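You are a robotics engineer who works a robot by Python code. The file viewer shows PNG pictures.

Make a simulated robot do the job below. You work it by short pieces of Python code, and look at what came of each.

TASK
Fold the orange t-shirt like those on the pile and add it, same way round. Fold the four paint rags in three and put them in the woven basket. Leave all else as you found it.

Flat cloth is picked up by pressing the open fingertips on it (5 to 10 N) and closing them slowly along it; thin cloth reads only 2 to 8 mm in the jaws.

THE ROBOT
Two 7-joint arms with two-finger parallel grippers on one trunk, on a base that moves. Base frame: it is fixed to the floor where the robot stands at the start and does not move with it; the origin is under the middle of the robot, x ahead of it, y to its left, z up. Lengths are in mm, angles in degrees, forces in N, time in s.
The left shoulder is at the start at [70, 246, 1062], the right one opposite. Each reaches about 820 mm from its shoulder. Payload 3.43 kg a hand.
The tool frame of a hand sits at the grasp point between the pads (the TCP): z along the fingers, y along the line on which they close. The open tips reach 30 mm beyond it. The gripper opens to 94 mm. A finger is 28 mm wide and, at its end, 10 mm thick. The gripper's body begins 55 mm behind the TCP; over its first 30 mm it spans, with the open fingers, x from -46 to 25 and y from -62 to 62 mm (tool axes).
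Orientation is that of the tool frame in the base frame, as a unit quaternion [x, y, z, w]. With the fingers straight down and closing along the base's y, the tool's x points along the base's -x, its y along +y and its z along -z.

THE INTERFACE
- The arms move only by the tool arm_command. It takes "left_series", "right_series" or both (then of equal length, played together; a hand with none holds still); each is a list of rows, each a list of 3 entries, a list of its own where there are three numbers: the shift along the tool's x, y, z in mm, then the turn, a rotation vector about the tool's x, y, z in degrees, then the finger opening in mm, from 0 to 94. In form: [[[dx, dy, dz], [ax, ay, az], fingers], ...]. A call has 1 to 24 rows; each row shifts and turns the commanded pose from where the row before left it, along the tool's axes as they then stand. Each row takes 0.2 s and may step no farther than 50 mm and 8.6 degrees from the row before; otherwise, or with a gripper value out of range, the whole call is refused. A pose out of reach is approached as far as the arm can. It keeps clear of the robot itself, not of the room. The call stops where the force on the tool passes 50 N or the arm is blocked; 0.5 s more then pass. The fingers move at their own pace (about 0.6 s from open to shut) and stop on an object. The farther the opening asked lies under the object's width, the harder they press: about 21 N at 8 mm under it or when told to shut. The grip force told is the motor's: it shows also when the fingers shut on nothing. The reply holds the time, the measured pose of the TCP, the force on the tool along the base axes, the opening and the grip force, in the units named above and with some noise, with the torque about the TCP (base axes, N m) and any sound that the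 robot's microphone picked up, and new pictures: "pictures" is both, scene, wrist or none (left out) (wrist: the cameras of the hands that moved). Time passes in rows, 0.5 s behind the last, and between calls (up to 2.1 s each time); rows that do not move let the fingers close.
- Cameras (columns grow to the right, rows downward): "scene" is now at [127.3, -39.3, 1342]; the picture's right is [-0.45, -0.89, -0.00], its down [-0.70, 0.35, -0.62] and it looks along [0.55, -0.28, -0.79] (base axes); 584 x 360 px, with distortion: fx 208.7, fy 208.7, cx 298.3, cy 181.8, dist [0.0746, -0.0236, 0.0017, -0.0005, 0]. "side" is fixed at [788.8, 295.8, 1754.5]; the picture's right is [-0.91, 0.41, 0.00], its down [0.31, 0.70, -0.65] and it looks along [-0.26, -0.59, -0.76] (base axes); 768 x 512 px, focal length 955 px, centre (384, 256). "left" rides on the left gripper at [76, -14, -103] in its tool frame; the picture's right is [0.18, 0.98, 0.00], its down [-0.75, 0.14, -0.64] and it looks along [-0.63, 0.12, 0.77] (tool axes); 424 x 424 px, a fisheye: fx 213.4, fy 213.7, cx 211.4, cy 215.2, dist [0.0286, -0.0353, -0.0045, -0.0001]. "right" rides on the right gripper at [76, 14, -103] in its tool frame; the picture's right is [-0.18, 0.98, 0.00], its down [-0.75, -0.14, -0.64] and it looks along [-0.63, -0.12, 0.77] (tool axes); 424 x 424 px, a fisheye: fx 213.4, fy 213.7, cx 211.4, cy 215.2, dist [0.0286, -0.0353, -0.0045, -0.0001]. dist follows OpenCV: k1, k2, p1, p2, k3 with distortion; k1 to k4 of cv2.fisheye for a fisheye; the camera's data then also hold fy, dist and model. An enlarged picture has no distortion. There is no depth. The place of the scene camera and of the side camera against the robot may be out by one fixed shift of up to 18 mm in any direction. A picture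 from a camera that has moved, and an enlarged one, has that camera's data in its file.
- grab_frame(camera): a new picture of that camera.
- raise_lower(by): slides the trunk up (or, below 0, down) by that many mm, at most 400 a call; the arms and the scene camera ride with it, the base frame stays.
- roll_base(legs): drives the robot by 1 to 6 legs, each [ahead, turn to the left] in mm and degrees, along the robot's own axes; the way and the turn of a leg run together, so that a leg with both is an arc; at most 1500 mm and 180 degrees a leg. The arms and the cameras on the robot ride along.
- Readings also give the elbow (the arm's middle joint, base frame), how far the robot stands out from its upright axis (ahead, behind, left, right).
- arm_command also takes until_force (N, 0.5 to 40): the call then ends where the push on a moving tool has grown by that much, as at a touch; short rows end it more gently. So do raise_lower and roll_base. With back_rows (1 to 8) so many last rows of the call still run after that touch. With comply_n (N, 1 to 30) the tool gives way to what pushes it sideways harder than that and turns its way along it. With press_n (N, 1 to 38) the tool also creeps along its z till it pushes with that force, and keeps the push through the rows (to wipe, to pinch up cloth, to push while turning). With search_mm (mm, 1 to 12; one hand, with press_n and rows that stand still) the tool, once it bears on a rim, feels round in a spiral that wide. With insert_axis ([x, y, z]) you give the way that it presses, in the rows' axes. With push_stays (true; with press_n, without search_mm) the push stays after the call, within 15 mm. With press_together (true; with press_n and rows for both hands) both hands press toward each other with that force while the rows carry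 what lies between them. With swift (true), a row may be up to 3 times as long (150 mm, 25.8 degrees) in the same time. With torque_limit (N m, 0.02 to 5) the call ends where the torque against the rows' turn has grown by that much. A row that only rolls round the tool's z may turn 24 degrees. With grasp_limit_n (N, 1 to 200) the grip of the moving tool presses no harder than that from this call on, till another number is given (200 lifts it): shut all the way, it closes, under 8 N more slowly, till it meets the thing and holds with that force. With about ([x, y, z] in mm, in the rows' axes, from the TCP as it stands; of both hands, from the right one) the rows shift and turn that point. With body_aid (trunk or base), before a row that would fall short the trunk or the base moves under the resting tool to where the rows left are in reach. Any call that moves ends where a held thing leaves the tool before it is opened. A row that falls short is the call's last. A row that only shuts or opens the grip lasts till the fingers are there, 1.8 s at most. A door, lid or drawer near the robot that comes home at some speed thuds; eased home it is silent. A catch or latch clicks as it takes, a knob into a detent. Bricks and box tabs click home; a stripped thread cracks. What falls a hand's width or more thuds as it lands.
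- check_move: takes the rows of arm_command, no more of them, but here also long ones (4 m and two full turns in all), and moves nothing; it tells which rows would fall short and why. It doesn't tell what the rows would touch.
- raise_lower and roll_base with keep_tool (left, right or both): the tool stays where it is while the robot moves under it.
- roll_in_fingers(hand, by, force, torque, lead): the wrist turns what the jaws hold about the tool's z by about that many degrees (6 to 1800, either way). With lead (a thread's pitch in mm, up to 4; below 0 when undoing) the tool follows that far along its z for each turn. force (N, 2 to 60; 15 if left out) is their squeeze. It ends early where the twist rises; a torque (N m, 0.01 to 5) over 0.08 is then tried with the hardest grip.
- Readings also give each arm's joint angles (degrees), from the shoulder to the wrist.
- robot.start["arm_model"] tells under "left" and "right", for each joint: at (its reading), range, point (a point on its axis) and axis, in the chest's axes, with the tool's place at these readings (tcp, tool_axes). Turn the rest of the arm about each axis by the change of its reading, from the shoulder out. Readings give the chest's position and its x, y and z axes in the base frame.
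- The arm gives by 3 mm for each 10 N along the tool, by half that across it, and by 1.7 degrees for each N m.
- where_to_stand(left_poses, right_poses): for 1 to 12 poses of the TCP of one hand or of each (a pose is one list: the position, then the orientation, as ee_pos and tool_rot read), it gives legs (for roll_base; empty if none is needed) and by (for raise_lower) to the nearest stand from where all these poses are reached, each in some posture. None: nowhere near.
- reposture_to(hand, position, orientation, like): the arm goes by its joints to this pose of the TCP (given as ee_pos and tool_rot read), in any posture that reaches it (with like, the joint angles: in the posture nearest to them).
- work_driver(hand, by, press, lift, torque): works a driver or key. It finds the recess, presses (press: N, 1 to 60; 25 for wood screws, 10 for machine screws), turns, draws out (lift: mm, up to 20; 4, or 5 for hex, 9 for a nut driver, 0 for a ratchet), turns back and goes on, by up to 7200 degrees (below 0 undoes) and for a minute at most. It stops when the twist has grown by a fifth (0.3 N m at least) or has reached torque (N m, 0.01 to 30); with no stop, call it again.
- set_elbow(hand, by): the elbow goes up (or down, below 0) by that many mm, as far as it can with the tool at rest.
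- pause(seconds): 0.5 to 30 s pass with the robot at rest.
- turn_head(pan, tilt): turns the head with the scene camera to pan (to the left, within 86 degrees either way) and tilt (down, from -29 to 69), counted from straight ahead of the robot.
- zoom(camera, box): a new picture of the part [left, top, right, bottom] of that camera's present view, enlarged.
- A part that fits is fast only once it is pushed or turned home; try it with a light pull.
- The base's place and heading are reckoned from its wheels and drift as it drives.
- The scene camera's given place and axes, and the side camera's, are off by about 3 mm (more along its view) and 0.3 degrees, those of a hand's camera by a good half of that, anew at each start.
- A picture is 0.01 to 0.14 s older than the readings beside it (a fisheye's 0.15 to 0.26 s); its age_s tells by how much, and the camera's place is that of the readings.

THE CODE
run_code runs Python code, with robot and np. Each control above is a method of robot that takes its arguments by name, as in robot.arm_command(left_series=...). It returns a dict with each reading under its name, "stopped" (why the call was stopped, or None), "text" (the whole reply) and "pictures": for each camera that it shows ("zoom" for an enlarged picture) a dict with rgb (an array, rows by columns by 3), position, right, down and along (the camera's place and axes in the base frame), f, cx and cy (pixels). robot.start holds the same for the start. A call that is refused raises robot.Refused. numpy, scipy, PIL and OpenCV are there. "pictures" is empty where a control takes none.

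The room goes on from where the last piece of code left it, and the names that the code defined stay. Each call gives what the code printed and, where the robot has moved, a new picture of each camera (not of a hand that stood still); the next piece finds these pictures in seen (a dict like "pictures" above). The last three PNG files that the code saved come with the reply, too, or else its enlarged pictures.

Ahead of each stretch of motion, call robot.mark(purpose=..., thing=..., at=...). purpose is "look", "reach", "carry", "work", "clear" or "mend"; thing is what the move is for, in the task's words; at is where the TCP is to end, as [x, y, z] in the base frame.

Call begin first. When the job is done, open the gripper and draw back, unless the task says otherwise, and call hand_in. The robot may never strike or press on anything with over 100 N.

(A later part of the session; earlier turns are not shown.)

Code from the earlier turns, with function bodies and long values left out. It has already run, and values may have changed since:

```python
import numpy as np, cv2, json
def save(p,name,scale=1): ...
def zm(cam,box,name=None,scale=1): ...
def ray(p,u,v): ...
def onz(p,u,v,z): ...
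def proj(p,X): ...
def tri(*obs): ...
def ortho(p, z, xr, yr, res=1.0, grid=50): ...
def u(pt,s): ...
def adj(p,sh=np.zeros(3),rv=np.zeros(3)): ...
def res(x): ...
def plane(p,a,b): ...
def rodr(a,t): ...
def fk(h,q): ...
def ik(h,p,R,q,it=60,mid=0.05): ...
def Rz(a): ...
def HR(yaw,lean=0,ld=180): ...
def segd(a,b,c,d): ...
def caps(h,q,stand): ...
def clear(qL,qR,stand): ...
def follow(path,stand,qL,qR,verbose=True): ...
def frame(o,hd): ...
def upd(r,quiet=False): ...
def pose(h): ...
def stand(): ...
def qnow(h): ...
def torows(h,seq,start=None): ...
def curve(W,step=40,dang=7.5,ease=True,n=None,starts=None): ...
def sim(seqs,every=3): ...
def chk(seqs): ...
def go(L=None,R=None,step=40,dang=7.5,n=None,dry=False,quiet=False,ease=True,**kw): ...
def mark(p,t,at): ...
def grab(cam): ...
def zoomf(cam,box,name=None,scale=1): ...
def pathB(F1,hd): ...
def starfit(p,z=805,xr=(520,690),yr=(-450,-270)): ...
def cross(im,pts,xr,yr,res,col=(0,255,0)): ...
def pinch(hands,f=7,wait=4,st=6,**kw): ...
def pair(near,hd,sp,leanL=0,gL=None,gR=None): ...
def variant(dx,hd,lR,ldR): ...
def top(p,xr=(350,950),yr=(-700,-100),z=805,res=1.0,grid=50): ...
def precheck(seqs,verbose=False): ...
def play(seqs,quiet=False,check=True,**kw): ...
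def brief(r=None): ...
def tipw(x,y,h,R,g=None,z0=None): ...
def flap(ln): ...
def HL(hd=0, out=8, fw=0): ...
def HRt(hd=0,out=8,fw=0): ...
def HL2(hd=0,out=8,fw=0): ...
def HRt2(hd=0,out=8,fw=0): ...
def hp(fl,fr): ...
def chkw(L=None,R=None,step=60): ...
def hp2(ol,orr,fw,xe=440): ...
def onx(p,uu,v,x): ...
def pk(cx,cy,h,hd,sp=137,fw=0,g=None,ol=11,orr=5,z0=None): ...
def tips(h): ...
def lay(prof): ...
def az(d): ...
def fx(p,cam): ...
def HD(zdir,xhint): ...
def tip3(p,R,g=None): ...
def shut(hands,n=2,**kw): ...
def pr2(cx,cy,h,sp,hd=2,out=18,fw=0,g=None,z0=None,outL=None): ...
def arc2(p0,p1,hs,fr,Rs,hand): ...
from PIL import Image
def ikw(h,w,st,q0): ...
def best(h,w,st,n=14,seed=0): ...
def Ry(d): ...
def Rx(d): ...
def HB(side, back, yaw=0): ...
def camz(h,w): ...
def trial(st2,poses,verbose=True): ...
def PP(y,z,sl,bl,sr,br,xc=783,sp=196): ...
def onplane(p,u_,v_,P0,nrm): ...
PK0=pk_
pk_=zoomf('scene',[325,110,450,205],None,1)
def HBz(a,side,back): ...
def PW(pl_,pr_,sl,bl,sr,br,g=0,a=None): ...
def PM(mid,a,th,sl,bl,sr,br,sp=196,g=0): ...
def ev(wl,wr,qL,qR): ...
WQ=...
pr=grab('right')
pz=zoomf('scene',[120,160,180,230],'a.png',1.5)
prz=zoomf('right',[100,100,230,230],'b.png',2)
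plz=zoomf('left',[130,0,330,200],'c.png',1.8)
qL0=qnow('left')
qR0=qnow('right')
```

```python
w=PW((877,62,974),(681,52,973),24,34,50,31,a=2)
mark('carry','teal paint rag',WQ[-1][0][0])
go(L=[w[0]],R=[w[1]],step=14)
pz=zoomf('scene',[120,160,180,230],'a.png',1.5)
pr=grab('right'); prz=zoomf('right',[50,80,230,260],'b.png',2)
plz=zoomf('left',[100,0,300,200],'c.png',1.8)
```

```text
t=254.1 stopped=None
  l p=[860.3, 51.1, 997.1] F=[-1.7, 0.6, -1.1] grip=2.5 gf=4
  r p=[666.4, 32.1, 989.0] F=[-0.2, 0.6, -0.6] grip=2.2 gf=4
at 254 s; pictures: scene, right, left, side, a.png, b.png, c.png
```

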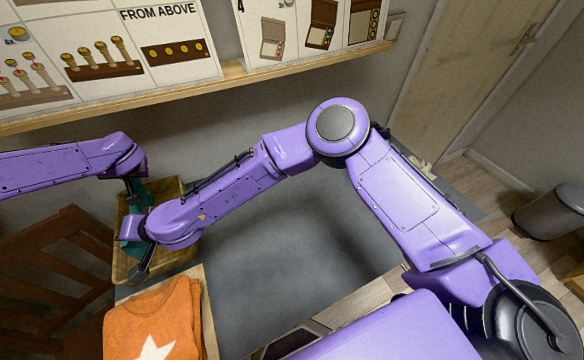

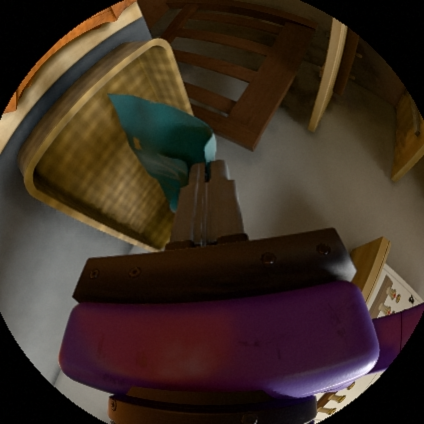

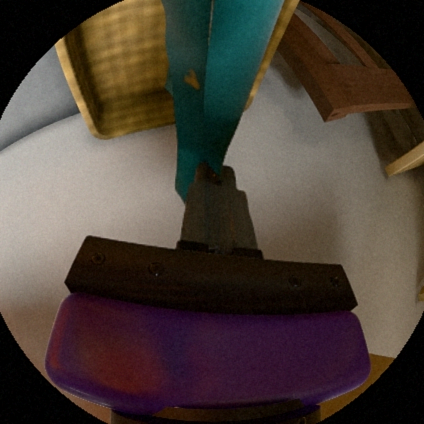

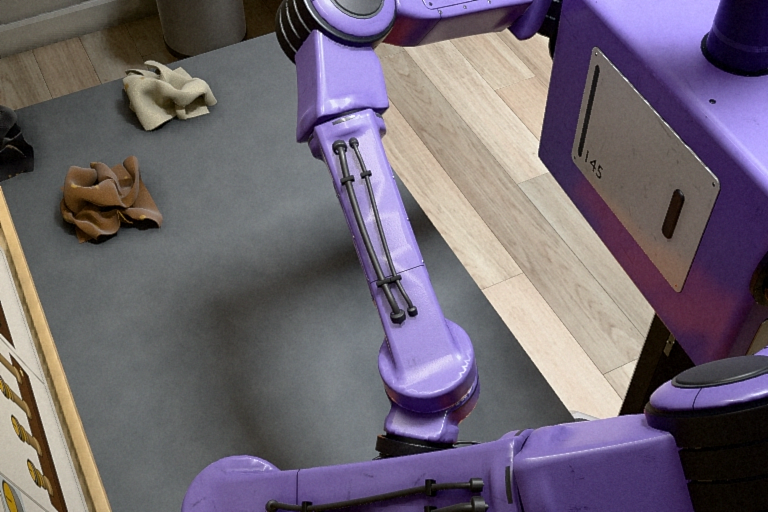

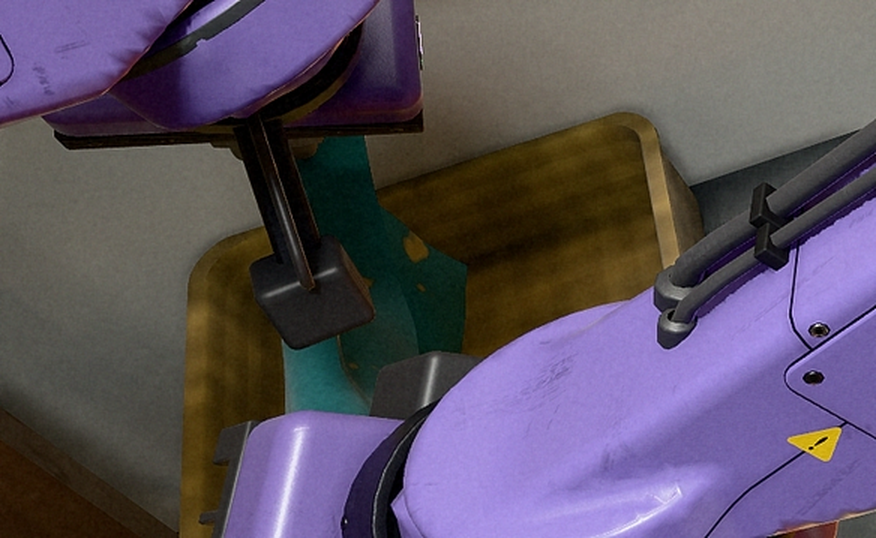

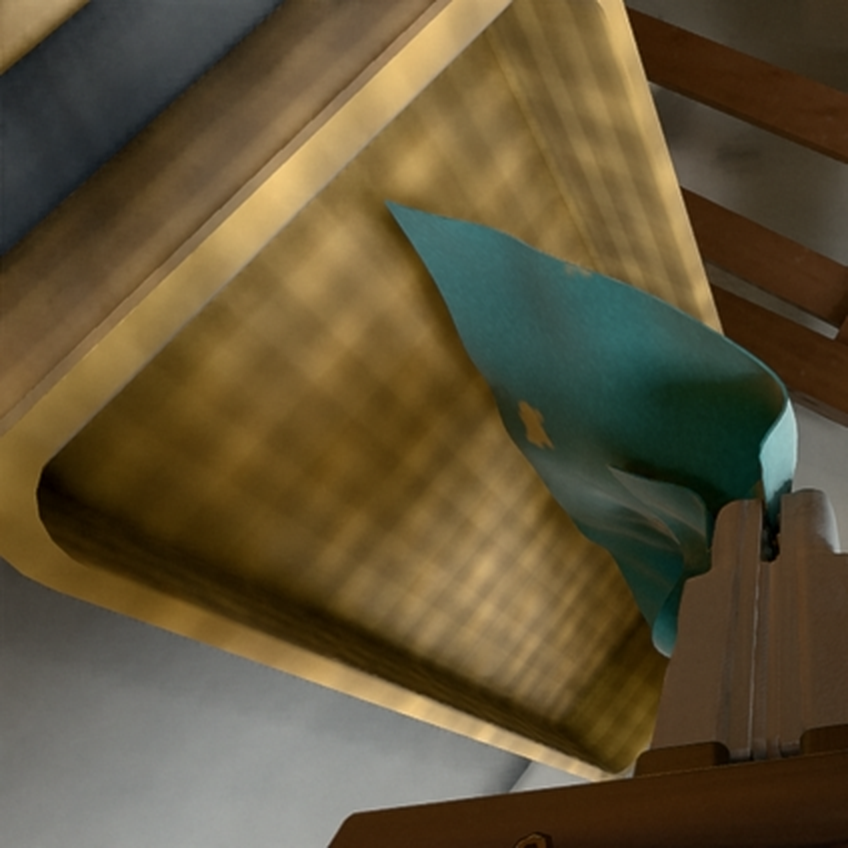

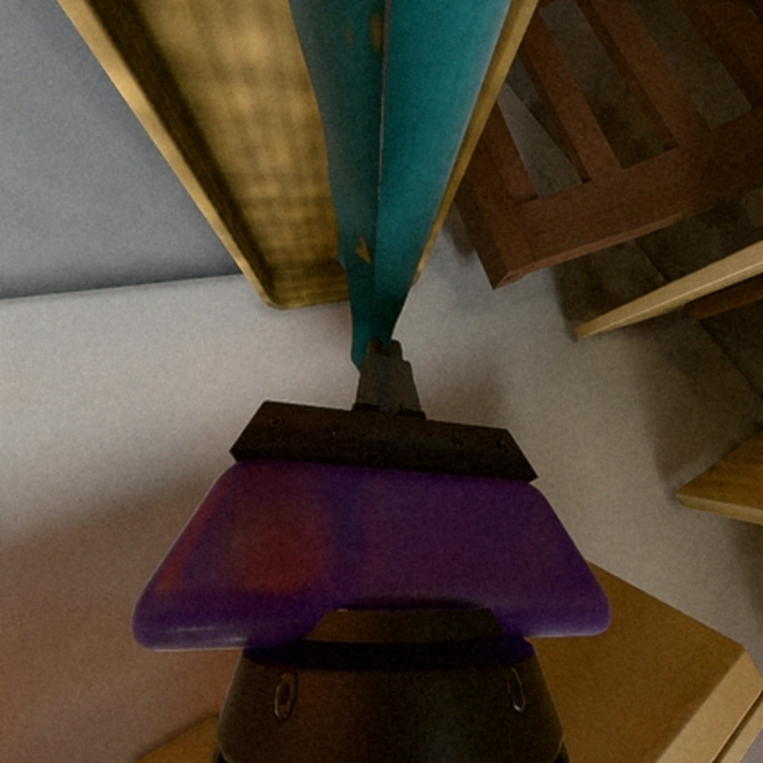

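```python
print('far corner',tri((pz,467/1.5,265/1.5),(plz,337/1.8,260/1.8)),onz(pz,467/1.5,265/1.5,808).round(),onz(pz,467/1.5,265/1.5,820).round())
for z in (808,815,822): print('near',onz(prz,386/2,201/2,z).round(),'mid',onz(prz,505/2,425/2,z).round(),onz(prz,610/2,552/2,z).round(),onz(prz,655/2,645/2,z).round())
print(tips('left'),tips('right'))
```

```text
far corner (array([896.1,  54.7, 849. ]), [1.1, 1.1]) [934.  74. 808.] [922.  68. 820.]
near [668.  84. 808.] mid [752.  71. 808.] [861.  74. 808.] [971.  58. 808.]
near [664.  81. 815.] mid [745.  68. 815.] [851.  71. 815.] [957.  56. 815.]
near [660.  79. 822.] mid [739.  66. 822.] [841.  69. 822.] [944.  55. 822.]
[876.66208191  61.74515065 974.31923963] [681.22444203  52.31065757 972.51469627]
at 254 s; pictures: none, as the robot has not moved
```

```python
w=PW((877,60,972),(683,30,988),24,33,44,33,a=3)
print(ev(w[0],w[1],qnow('left'),qnow('right'))[0])
go(L=[w[0]],R=[w[1]],step=10)
pz=zoomf('scene',[120,160,180,230],'a.png',1.5)
pr=grab('right'); prz=zoomf('right',[70,60,250,240],'b.png',2)
plz=zoomf('left',[130,0,290,160],'c.png',1.8)
```

```text
{'arms': 29, 'shelf': 35, 'wall': 53, 'table': 266, 'body': 144}
t=255.9 stopped=None
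  l p=[860.9, 49.5, 995.4] F=[-1.9, 0.5, -1.3] grip=2.5 gf=4
  r p=[668.1, 11.8, 1005.9] F=[0.2, 0.4, -1.2] grip=2.2 gf=4
at 256 s; pictures: scene, right, side, a.png, b.png, c.png
```

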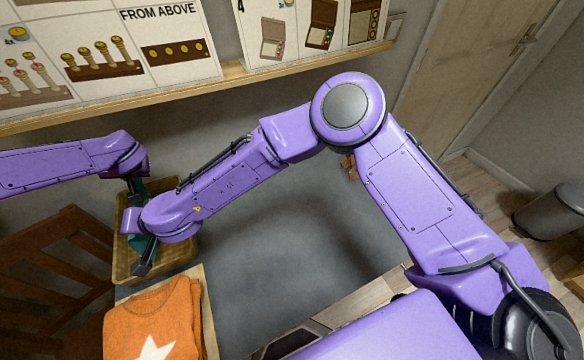

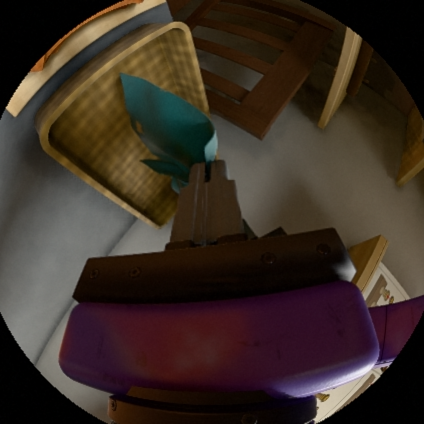

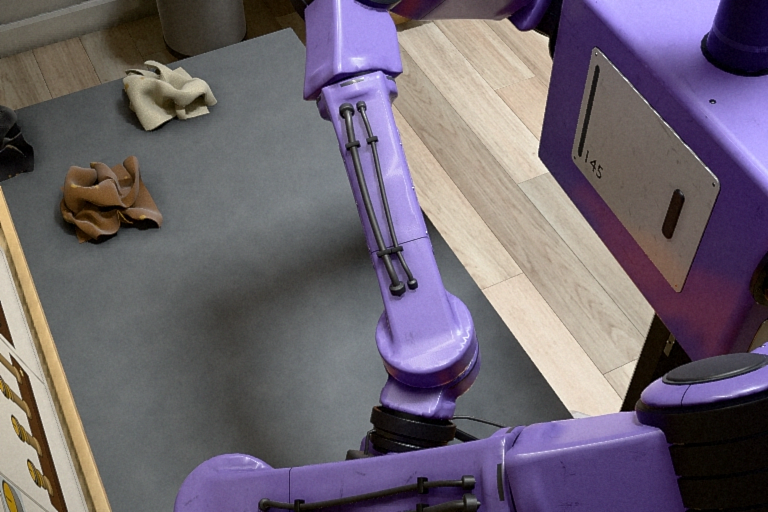

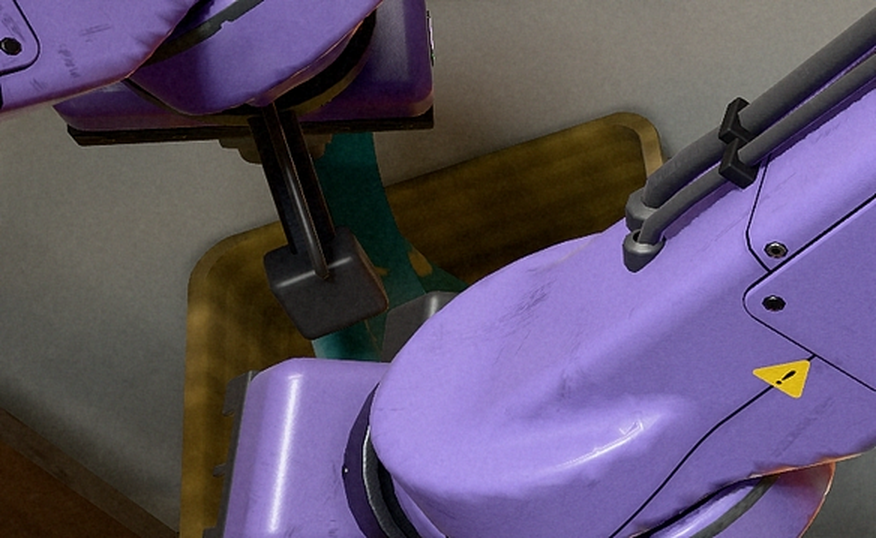

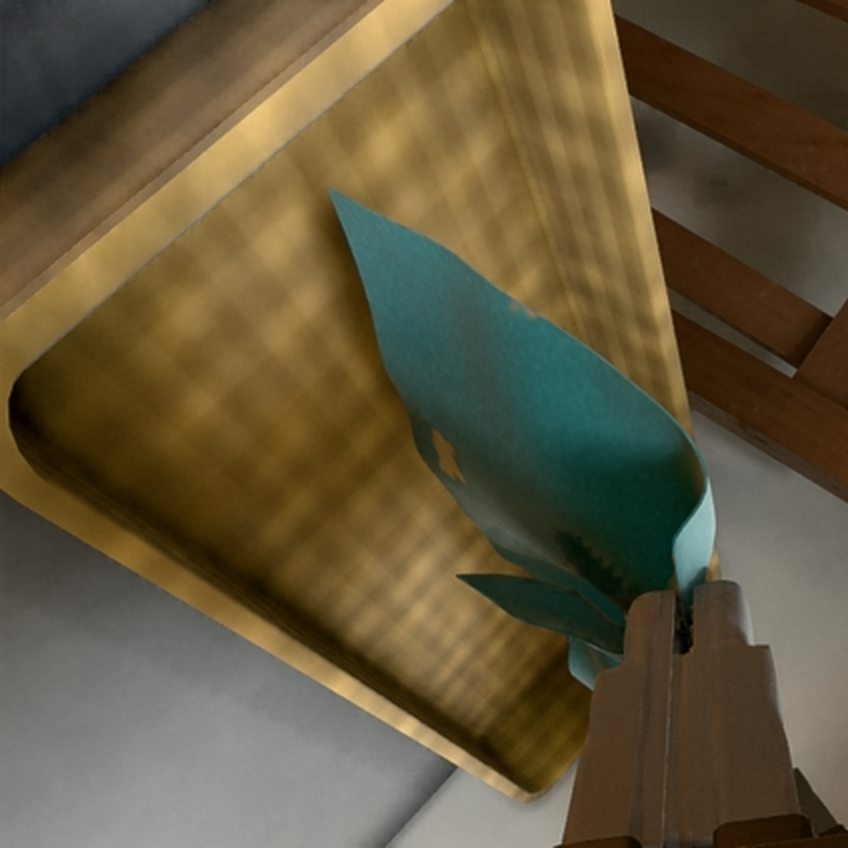

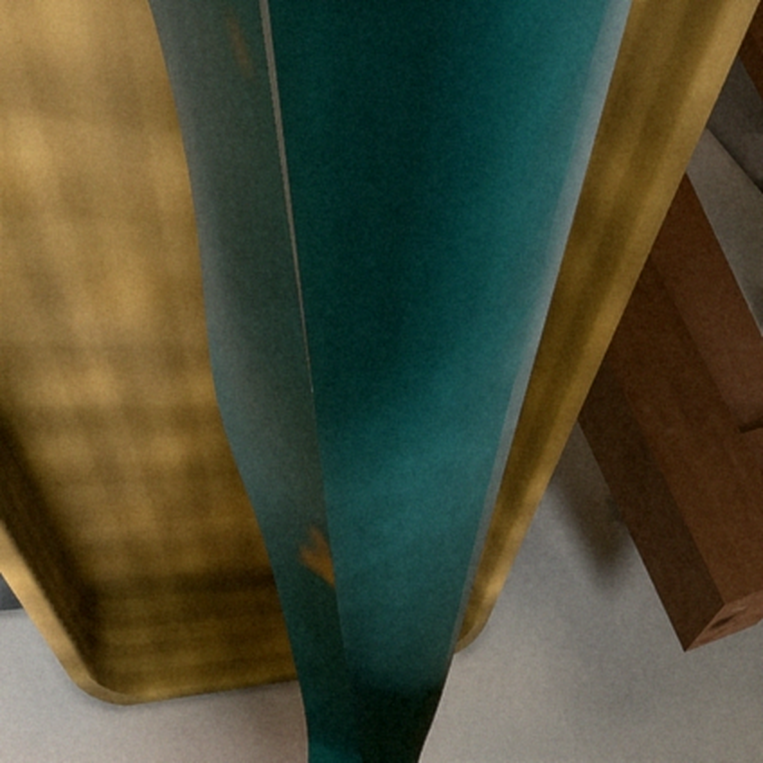

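```python
for z in (808,815,825,835): print('near',onz(prz,330/2,188/2,z).round(),'mid',onz(prz,412/2,440/2,z).round(),onz(prz,500/2,555/2,z).round())
for y in (0,15,30): print('flap',onplane(prz,457/2,576/2,(0,y,0),np.array([0,1.,0])).round())
print(prz['position'])
pz=zoomf('scene',[110,215,180,290],'a.png',1.5)
```

```text
near [667.  74. 808.] mid [745.  51. 808.] [826.  55. 808.]
near [664.  71. 815.] mid [740.  49. 815.] [818.  53. 815.]
near [659.  68. 825.] mid [731.  46. 825.] [806.  50. 825.]
near [654.  64. 835.] mid [723.  44. 835.] [795.  48. 835.]
flap [636.   0. 970.]
flap [723.  15. 892.]
flap [809.  30. 814.]
[ 549.6  -15.1 1048.1]
at 256 s; pictures: a.png
```

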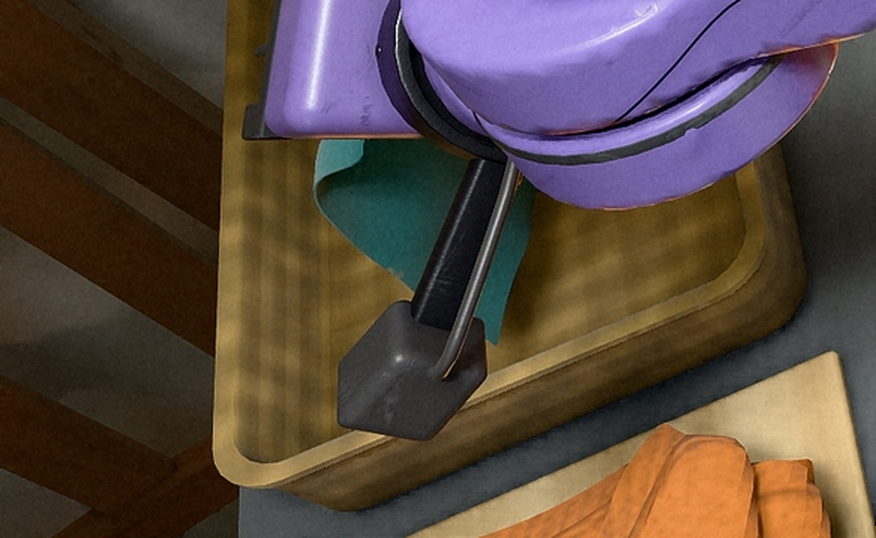

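```python
print(tri((pz,497/1.5,345/1.5),(prz,330/2,188/2)))
print('edge spot',tri((pz,395/1.5,272/1.5),(prz,525/2,310/2)))
print(tips('right'))
```

```text
(array([646.8,  59.2, 848.4]), [0.9, 0.9])
edge spot (array([643.3,  53.4, 928. ]), [0.3, 0.3])
[683.42897887  30.02383696 987.6540642 ]
at 256 s; pictures: none, as the robot has not moved
```

```python
WQ=[PW((878,64,947),(684,43,952),22,30,42,28,a=3),
    PW((880,94,912),(685,78,916),16,24,42,22,a=3),
    PW((880,120,877),(685,110,880),12,18,42,18,a=3),
    PW((880,115,857),(685,106,860),14,16,38,15,a=3),
    PW((880,99,838),(684,89,839),18,14,32,13,a=3)]
s=go(L=[w[0] for w in WQ],R=[w[1] for w in WQ],dry=True,step=18)
mark('work','teal paint rag',WQ[-1][0][0])
go(L=[w[0] for w in WQ],R=[w[1] for w in WQ],step=18)
pz=zoomf('scene',[100,165,215,290],'a.png',1.5)
pr=grab('right'); pl=grab('left')
Image.fromarray(np.hstack([pl['rgb'][:270,80:350],pr['rgb'][:270,60:330]])).resize((1620,810),Image.LANCZOS).save('b.png')
```

```text
rows 12 model: err 0 0 {'arms': 31, 'shelf': 35, 'wall': 38, 'table': 166, 'body': 131} [  99   18   39   53   85   67 -162] [  78  -19   75   52   75   47 -120]
check: every row is in reach
t=259.1 stopped=None
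  l p=[873.6, 90.1, 864.8] F=[-0.1, -0.2, -1.0] grip=2.2 gf=3
  r p=[677.9, 73.2, 864.6] F=[-1.1, 0.3, -0.4] grip=2.2 gf=4
at 259 s; pictures: scene, right, left, side, a.png, b.png
```

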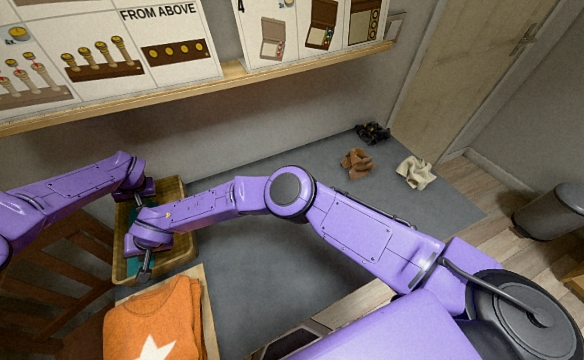

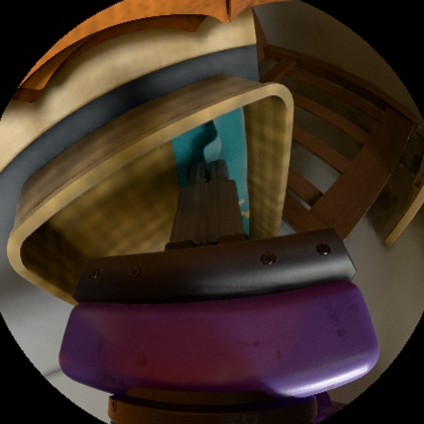

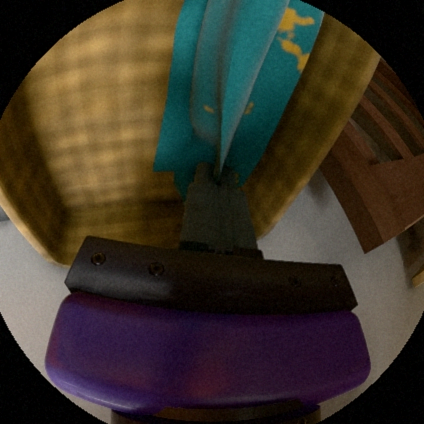

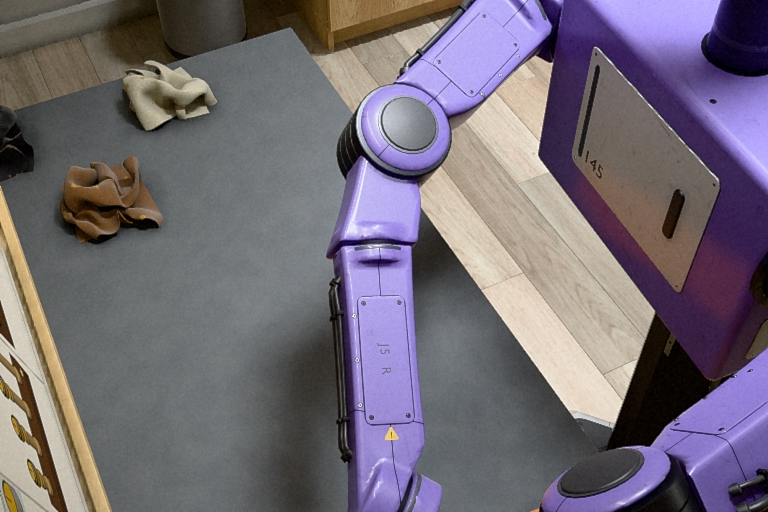

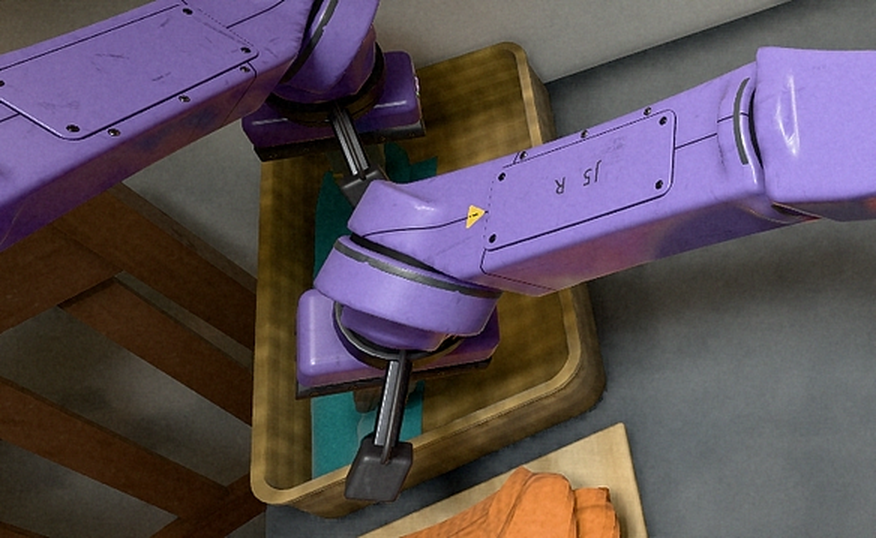

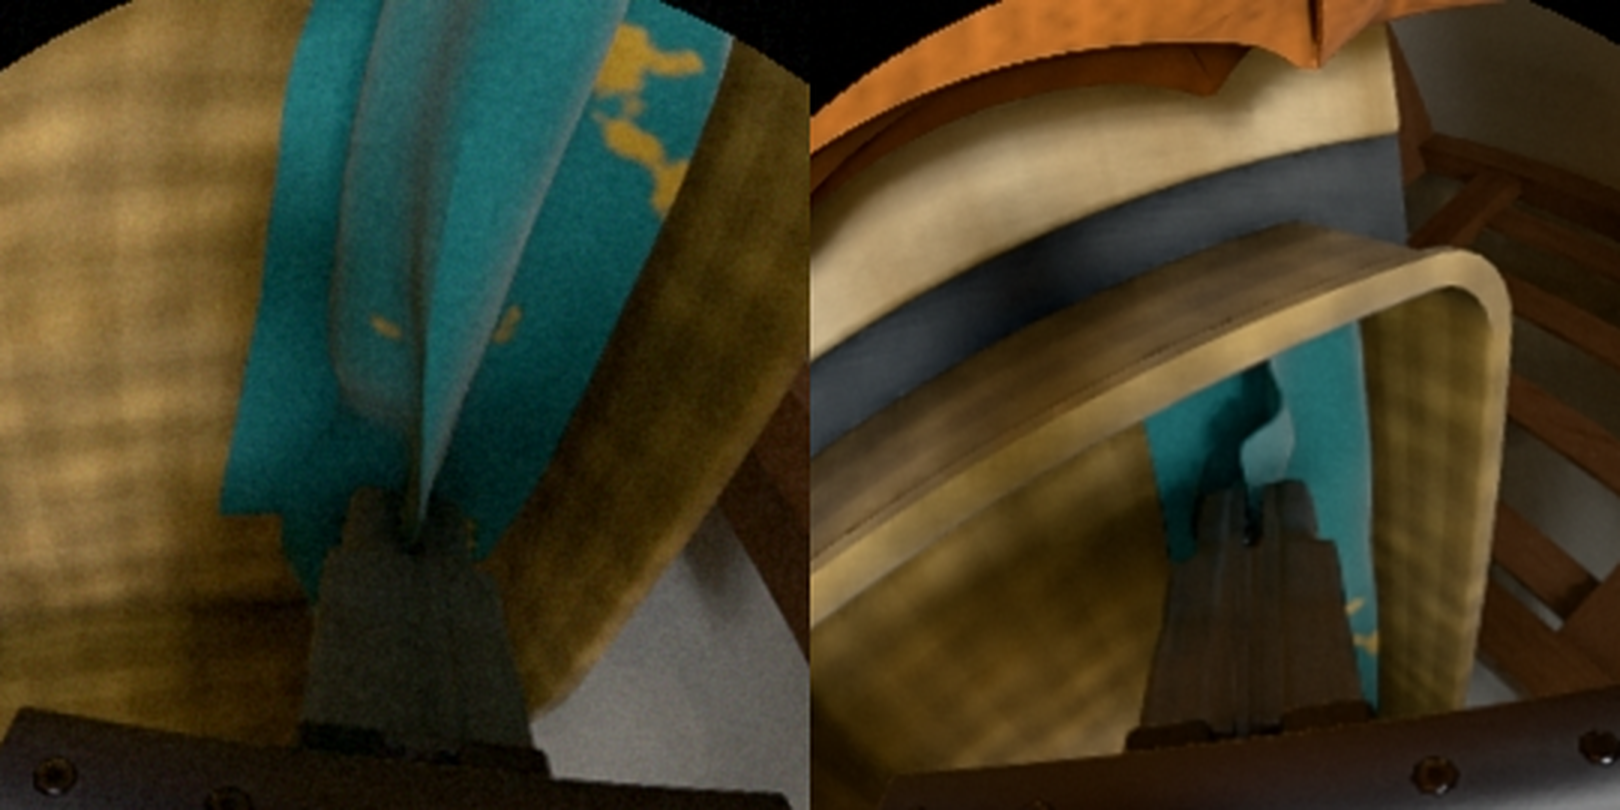

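```python
Image.fromarray(np.hstack([top(pl,(620,960),(-50,180),808,0.5,25),top(pr,(620,960),(-50,180),808,0.5,25),top(pz,(620,960),(-50,180),808,0.5,25)])).save('a.png')
print(tips('left'),tips('right'))
plz=zoomf('left',[140,20,300,220],'c.png',1.8)
```

```text
[880.47138553  99.55781536 837.17150403] [683.91592765  89.13509001 839.90422059]
at 259 s; pictures: a.png, c.png
```

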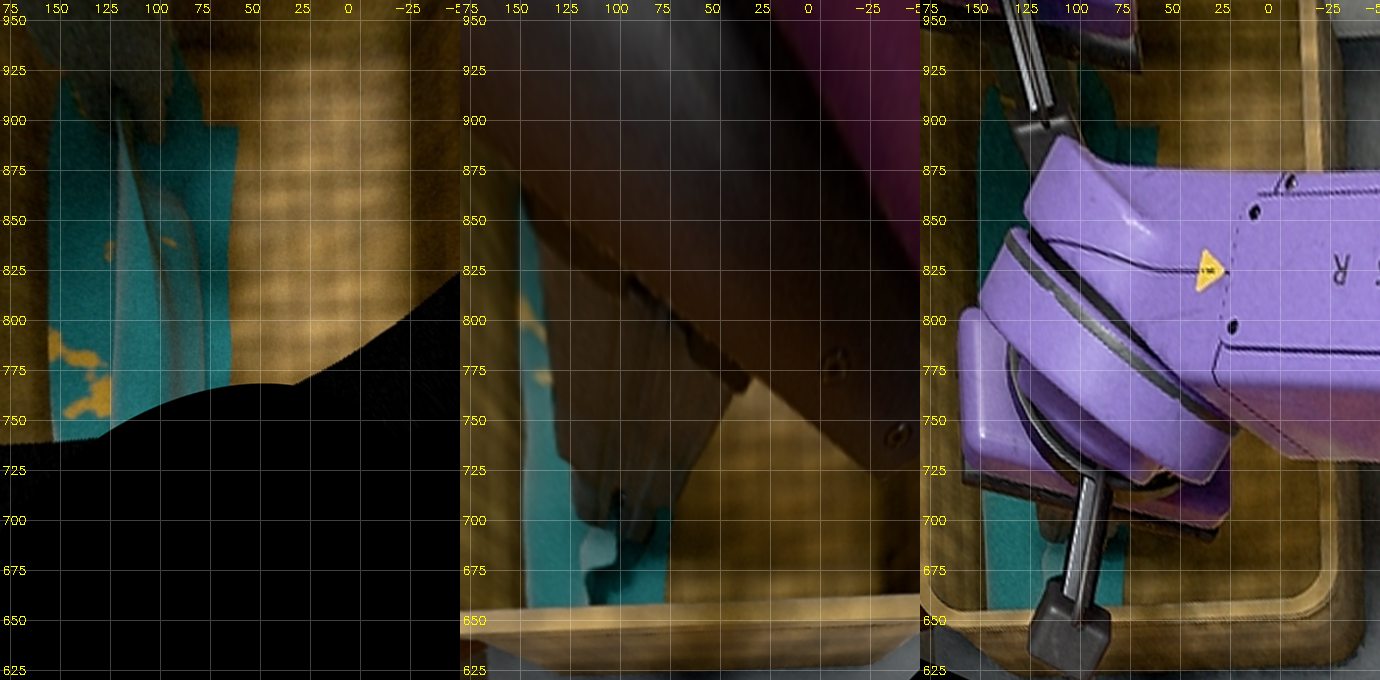

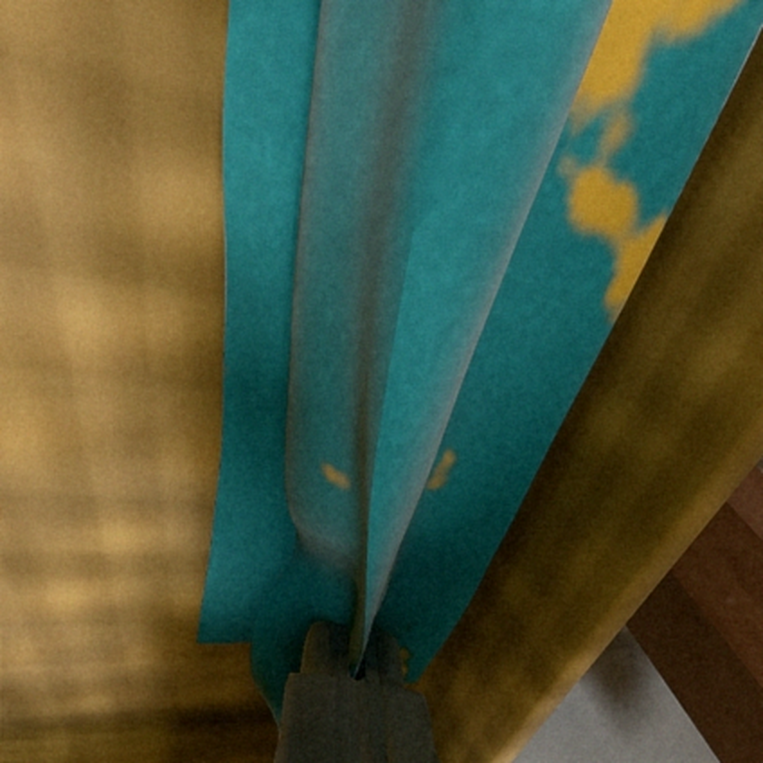

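```python
WQ=[PW((880,87,825),(684,86,826),24,13,30,12,g=0,a=2),
    PW((880,84,825),(684,83,826),24,13,29,12,g=14,a=2),
    PW((880,68,830),(684,70,832),22,13,26,12,g=20,a=2),
    PW((878,58,856),(684,60,858),18,14,24,12,g=26,a=2),
    PW((868,45,895),(676,40,900),14,20,24,14,g=30,a=2)]
mark('clear','teal paint rag',WQ[-1][0][0])
go(L=[w[0] for w in WQ],R=[w[1] for w in WQ],step=12)
pz=zoomf('scene',[100,165,215,290],'a.png',1.5)
pr=grab('right'); pl=grab('left')
Image.fromarray(np.hstack([pl['rgb'][:270,80:350],pr['rgb'][:270,60:330]])).resize((1620,810),Image.LANCZOS).save('b.png')
```

```text
t=262.1 stopped=None
  l p=[859.0, 38.0, 922.0] F=[-0.2, 0.1, -1.5] grip=29.4 gf=0
  r p=[668.9, 28.1, 926.2] F=[-1.3, 0.4, -0.6] grip=30.4 gf=0
at 262 s; pictures: scene, right, left, side, a.png, b.png
```

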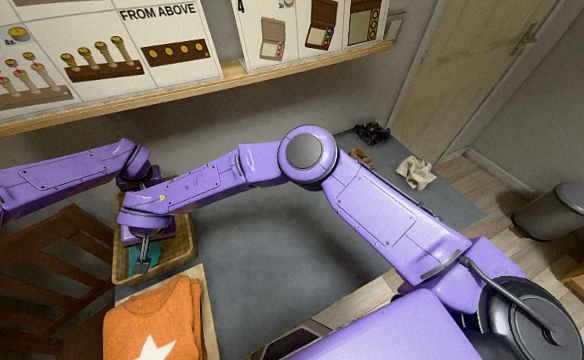

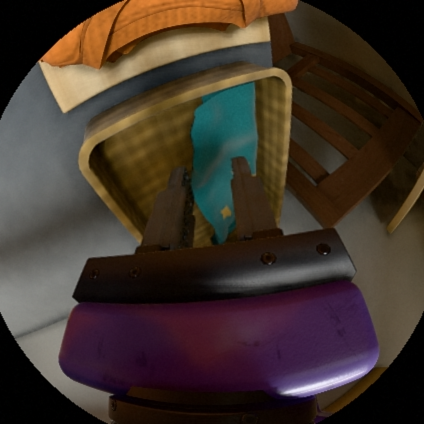

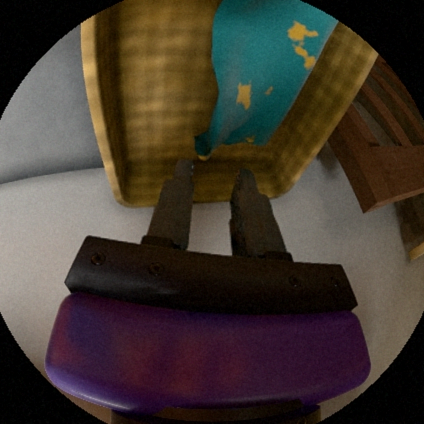

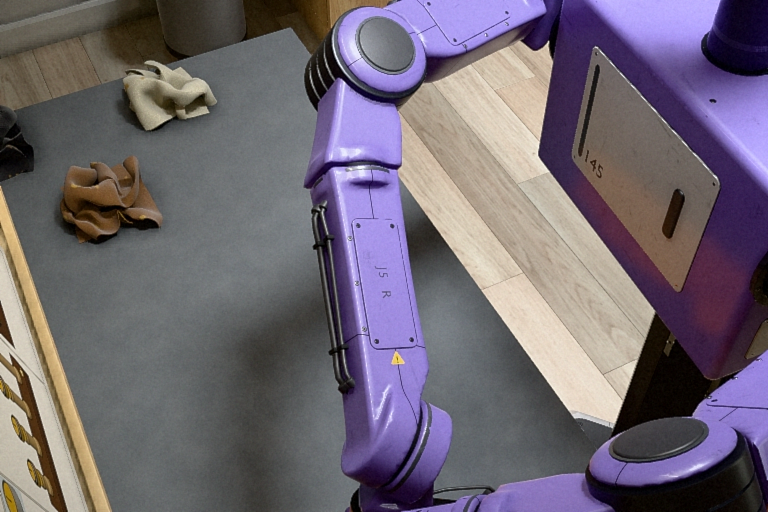

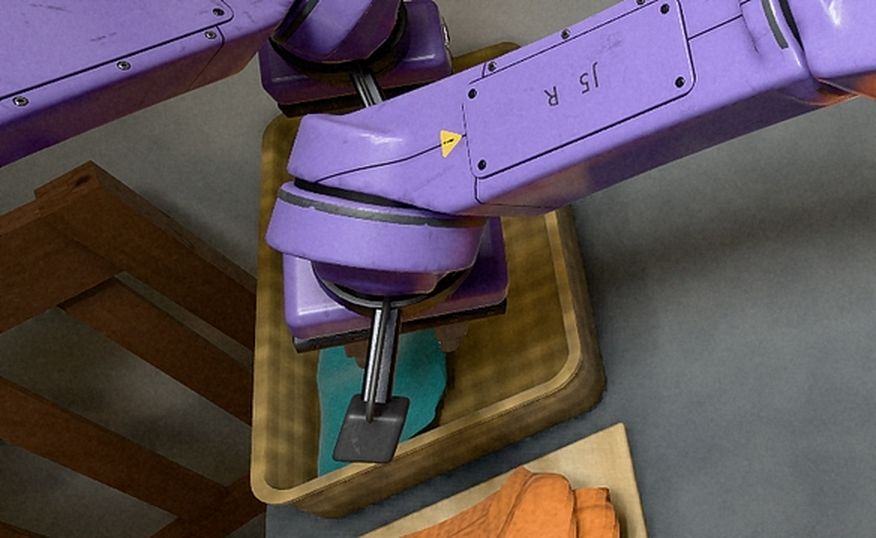

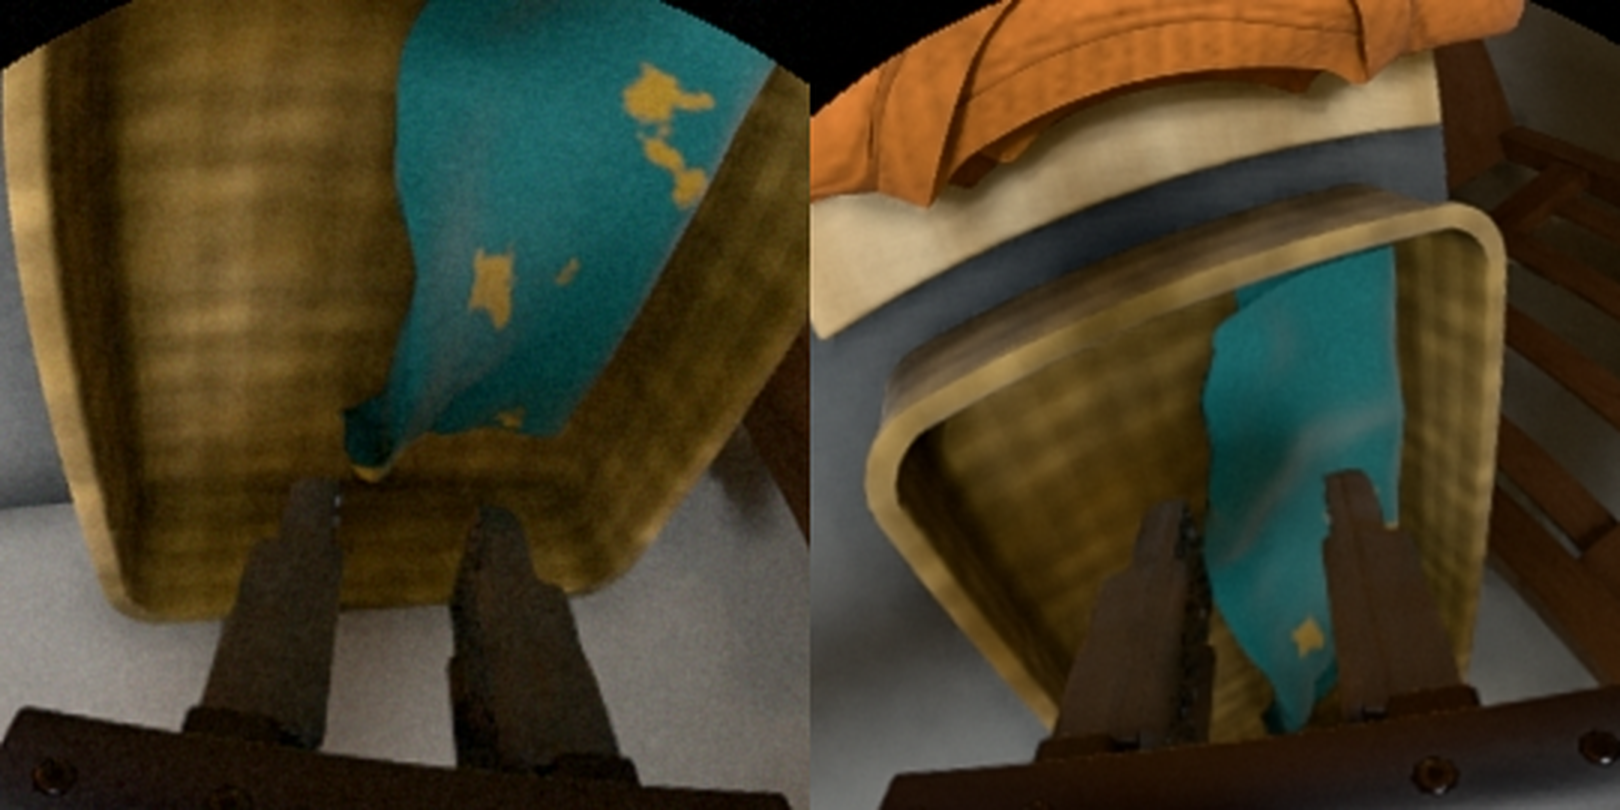

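```python
psb=zoomf('side',[45,140,185,255],'a.png',1.5)
Image.fromarray(np.asarray(PK0['rgb'])[140:300,80:270]).resize((1140,960),Image.LANCZOS).save('b.png')
save(pk_,'c.png',2)
```

```text
at 262 s; pictures: a.png, b.png, c.png
```

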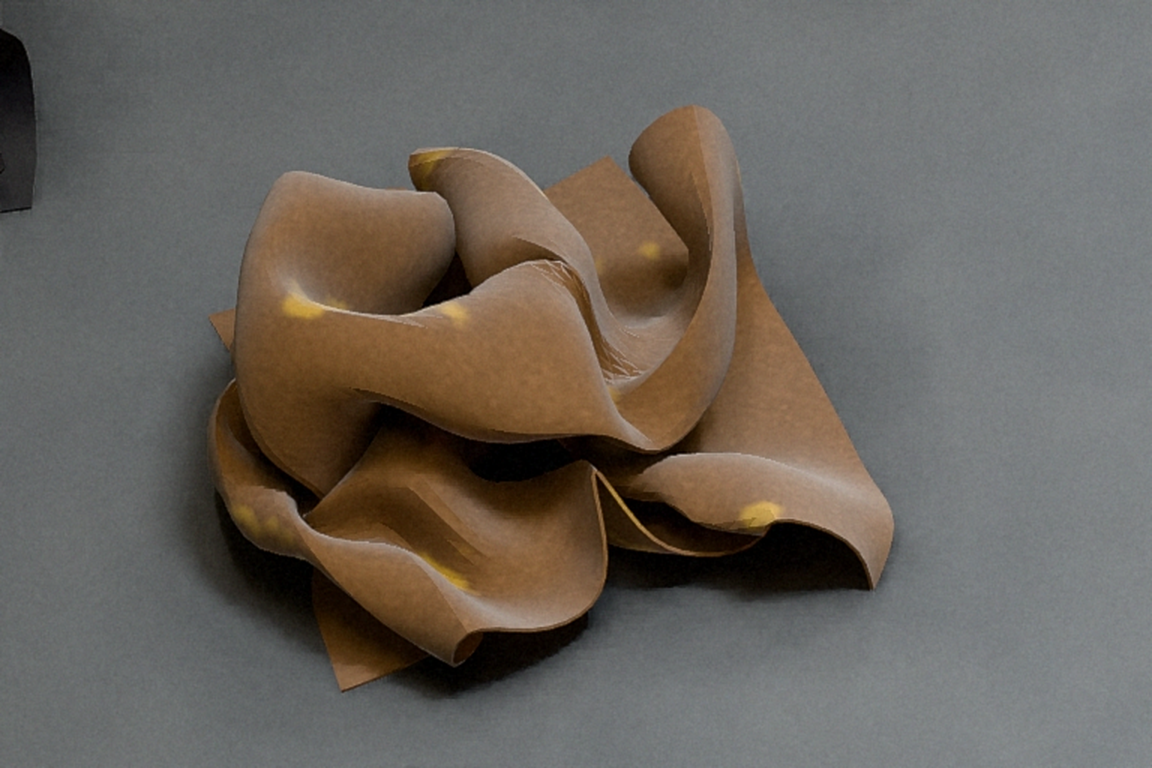

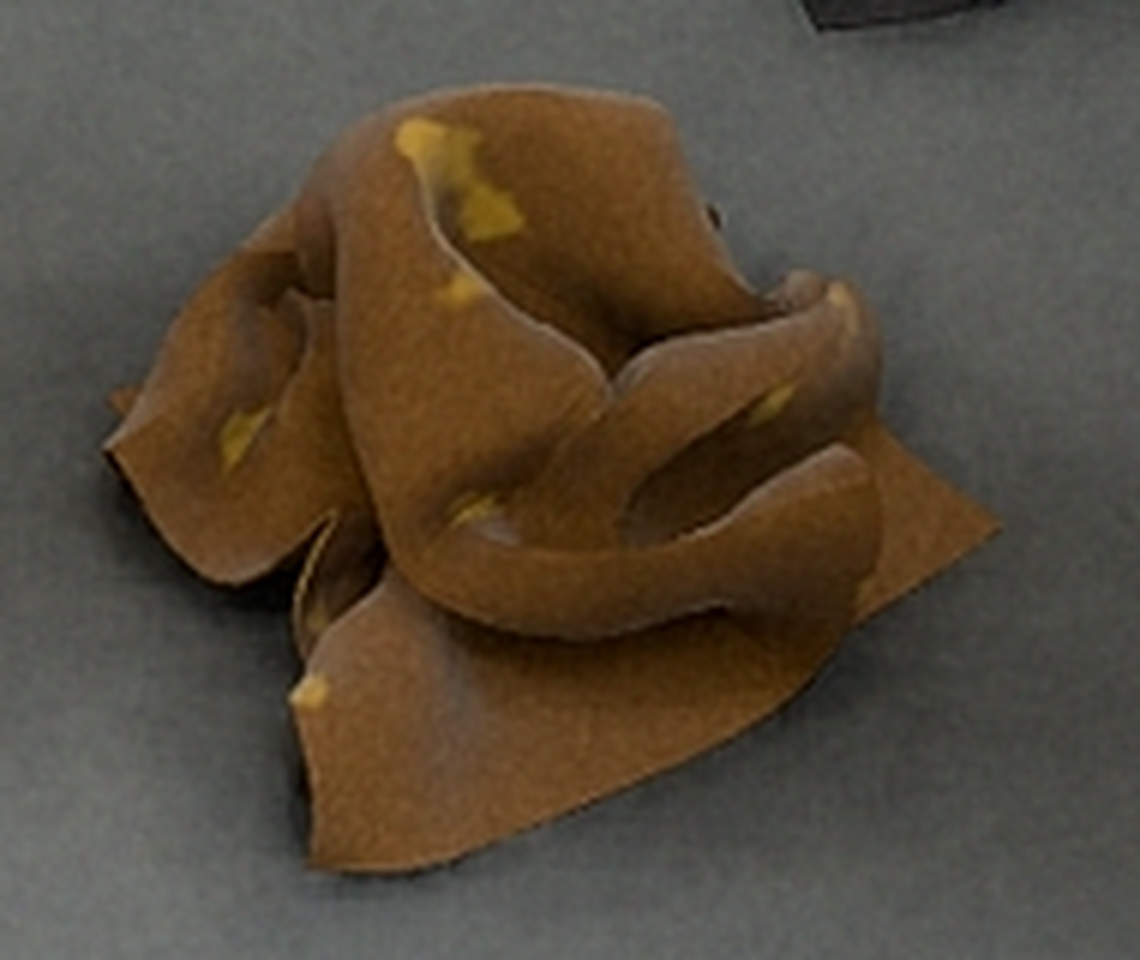

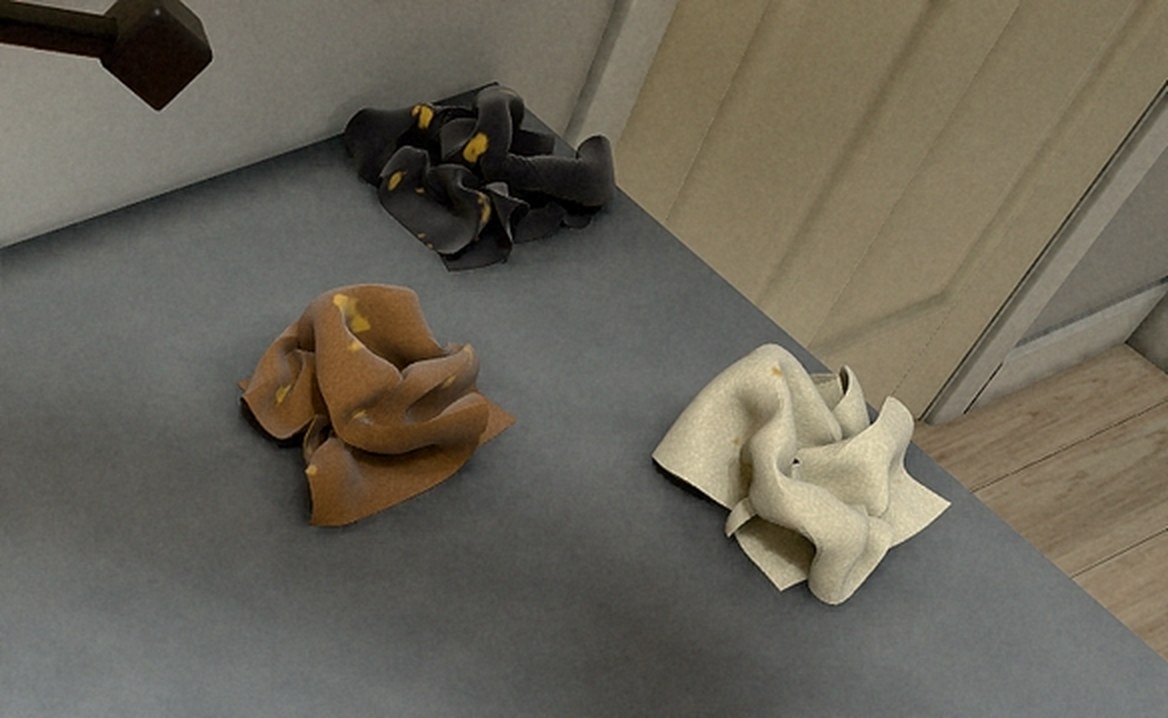

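```python
def k0(u_,v_): return (PK0,80+u_/6,140+v_/6)
print('corner',tri((psb,872/1.5,589/1.5),(pk_,312/2,526/2)),onz(psb,872/1.5,589/1.5,803).round(),onz(pk_,312/2,526/2,803).round())
print('spot',tri((psb,760/1.5,515/1.5),(pk_,312/2,470/2)))
print('lobe',tri((psb,455/1.5,665/1.5),(pk_,240/2,400/2)),'top fold',tri((psb,612/1.5,393/1.5),(pk_,358/2,415/2)))
print('far-left',onz(psb,342/1.5,691/1.5,803).round(),'near-right',onz(psb,610/1.5,157/1.5,803).round(),onz(pk_,517/2,418/2,803).round())
R=[tip3((668,-60,935),HB(20,10),36),tip3((690,-350,925),HB(8,4),40),tip3((712,-610,880),HR(0),40),tipw(715,-642,45,HR(0),40)]
mark('reach','brown paint rag',(715,-642,832))
s=go(R=R,dry=True)
go(R=R)
pr=grab('right'); prz=zoomf('right',[120,50,300,230],'a.png',2)
pz=zoomf('scene',[100,165,215,290],'b.png',1.6)
pl=grab('left')
Image.fromarray(np.hstack([top(pl,(620,960),(-50,180),814,0.5,25),top(pz,(620,960),(-50,180),814,0.5,25)])).save('c.png')
```

```text
corner (array([ 706.4, -632.3,  799.6]), [0.1, 0.1]) [ 707. -629.  803.] [ 704. -630.  803.]
spot (array([ 723.4, -637.3,  824.5]), [0.1, 0.1])
lobe (array([ 788.5, -633.4,  814.8]), [1.1, 1.1]) top fold (array([ 742.4, -676.6,  830.6]), [0.4, 0.4])
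far-left [ 810. -646.  803.] near-right [ 724. -774.  803.] [ 724. -777.  803.]
rows 19 model: err 0 87 {'arms': 32, 'shelf': 46, 'wall': 60, 'table': 240, 'body': 160} [ 110   21   40   70   81   64 -150] [ 127   58   24   86   82   64 -169]
check: right hand would fall short: row 15, 16, 17, 18, 19 (row 15: joint 7 at its end (1 is at the shoulder); short by 13.0 mm and 1.0 degrees; another posture of the arm reaches the last pose; with body_aid the robot looks for a place from which the rows are in reach)
Traceback (most recent call last):
  File "code122", line 9, in <module>
    go(R=R)
    ~~^^^^^
  File "code13", line 81, in go
    return play(s,quiet,**kw)
  File "code27", line 8, in play
    if check: precheck(seqs)
              ~~~~~~~~^^^^^^
  File "code27", line 6, in precheck
    if not t.startswith('every row is in reach'): raise RuntimeError('NOT RUN: '+t)
                                                  ^^^^^^^^^^^^^^^^^^^^^^^^^^^^^^^^^
RuntimeError: NOT RUN: right hand would fall short: row 15, 16, 17, 18, 19 (row 15: joint 7 at its end (1 is at the shoulder); short by 13.0 mm and 1.0 degrees; another posture of the arm reaches the last pose; with body_aid the robot looks for a place from which the rows are in reach)
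at 262 s; pictures: scene, side
```

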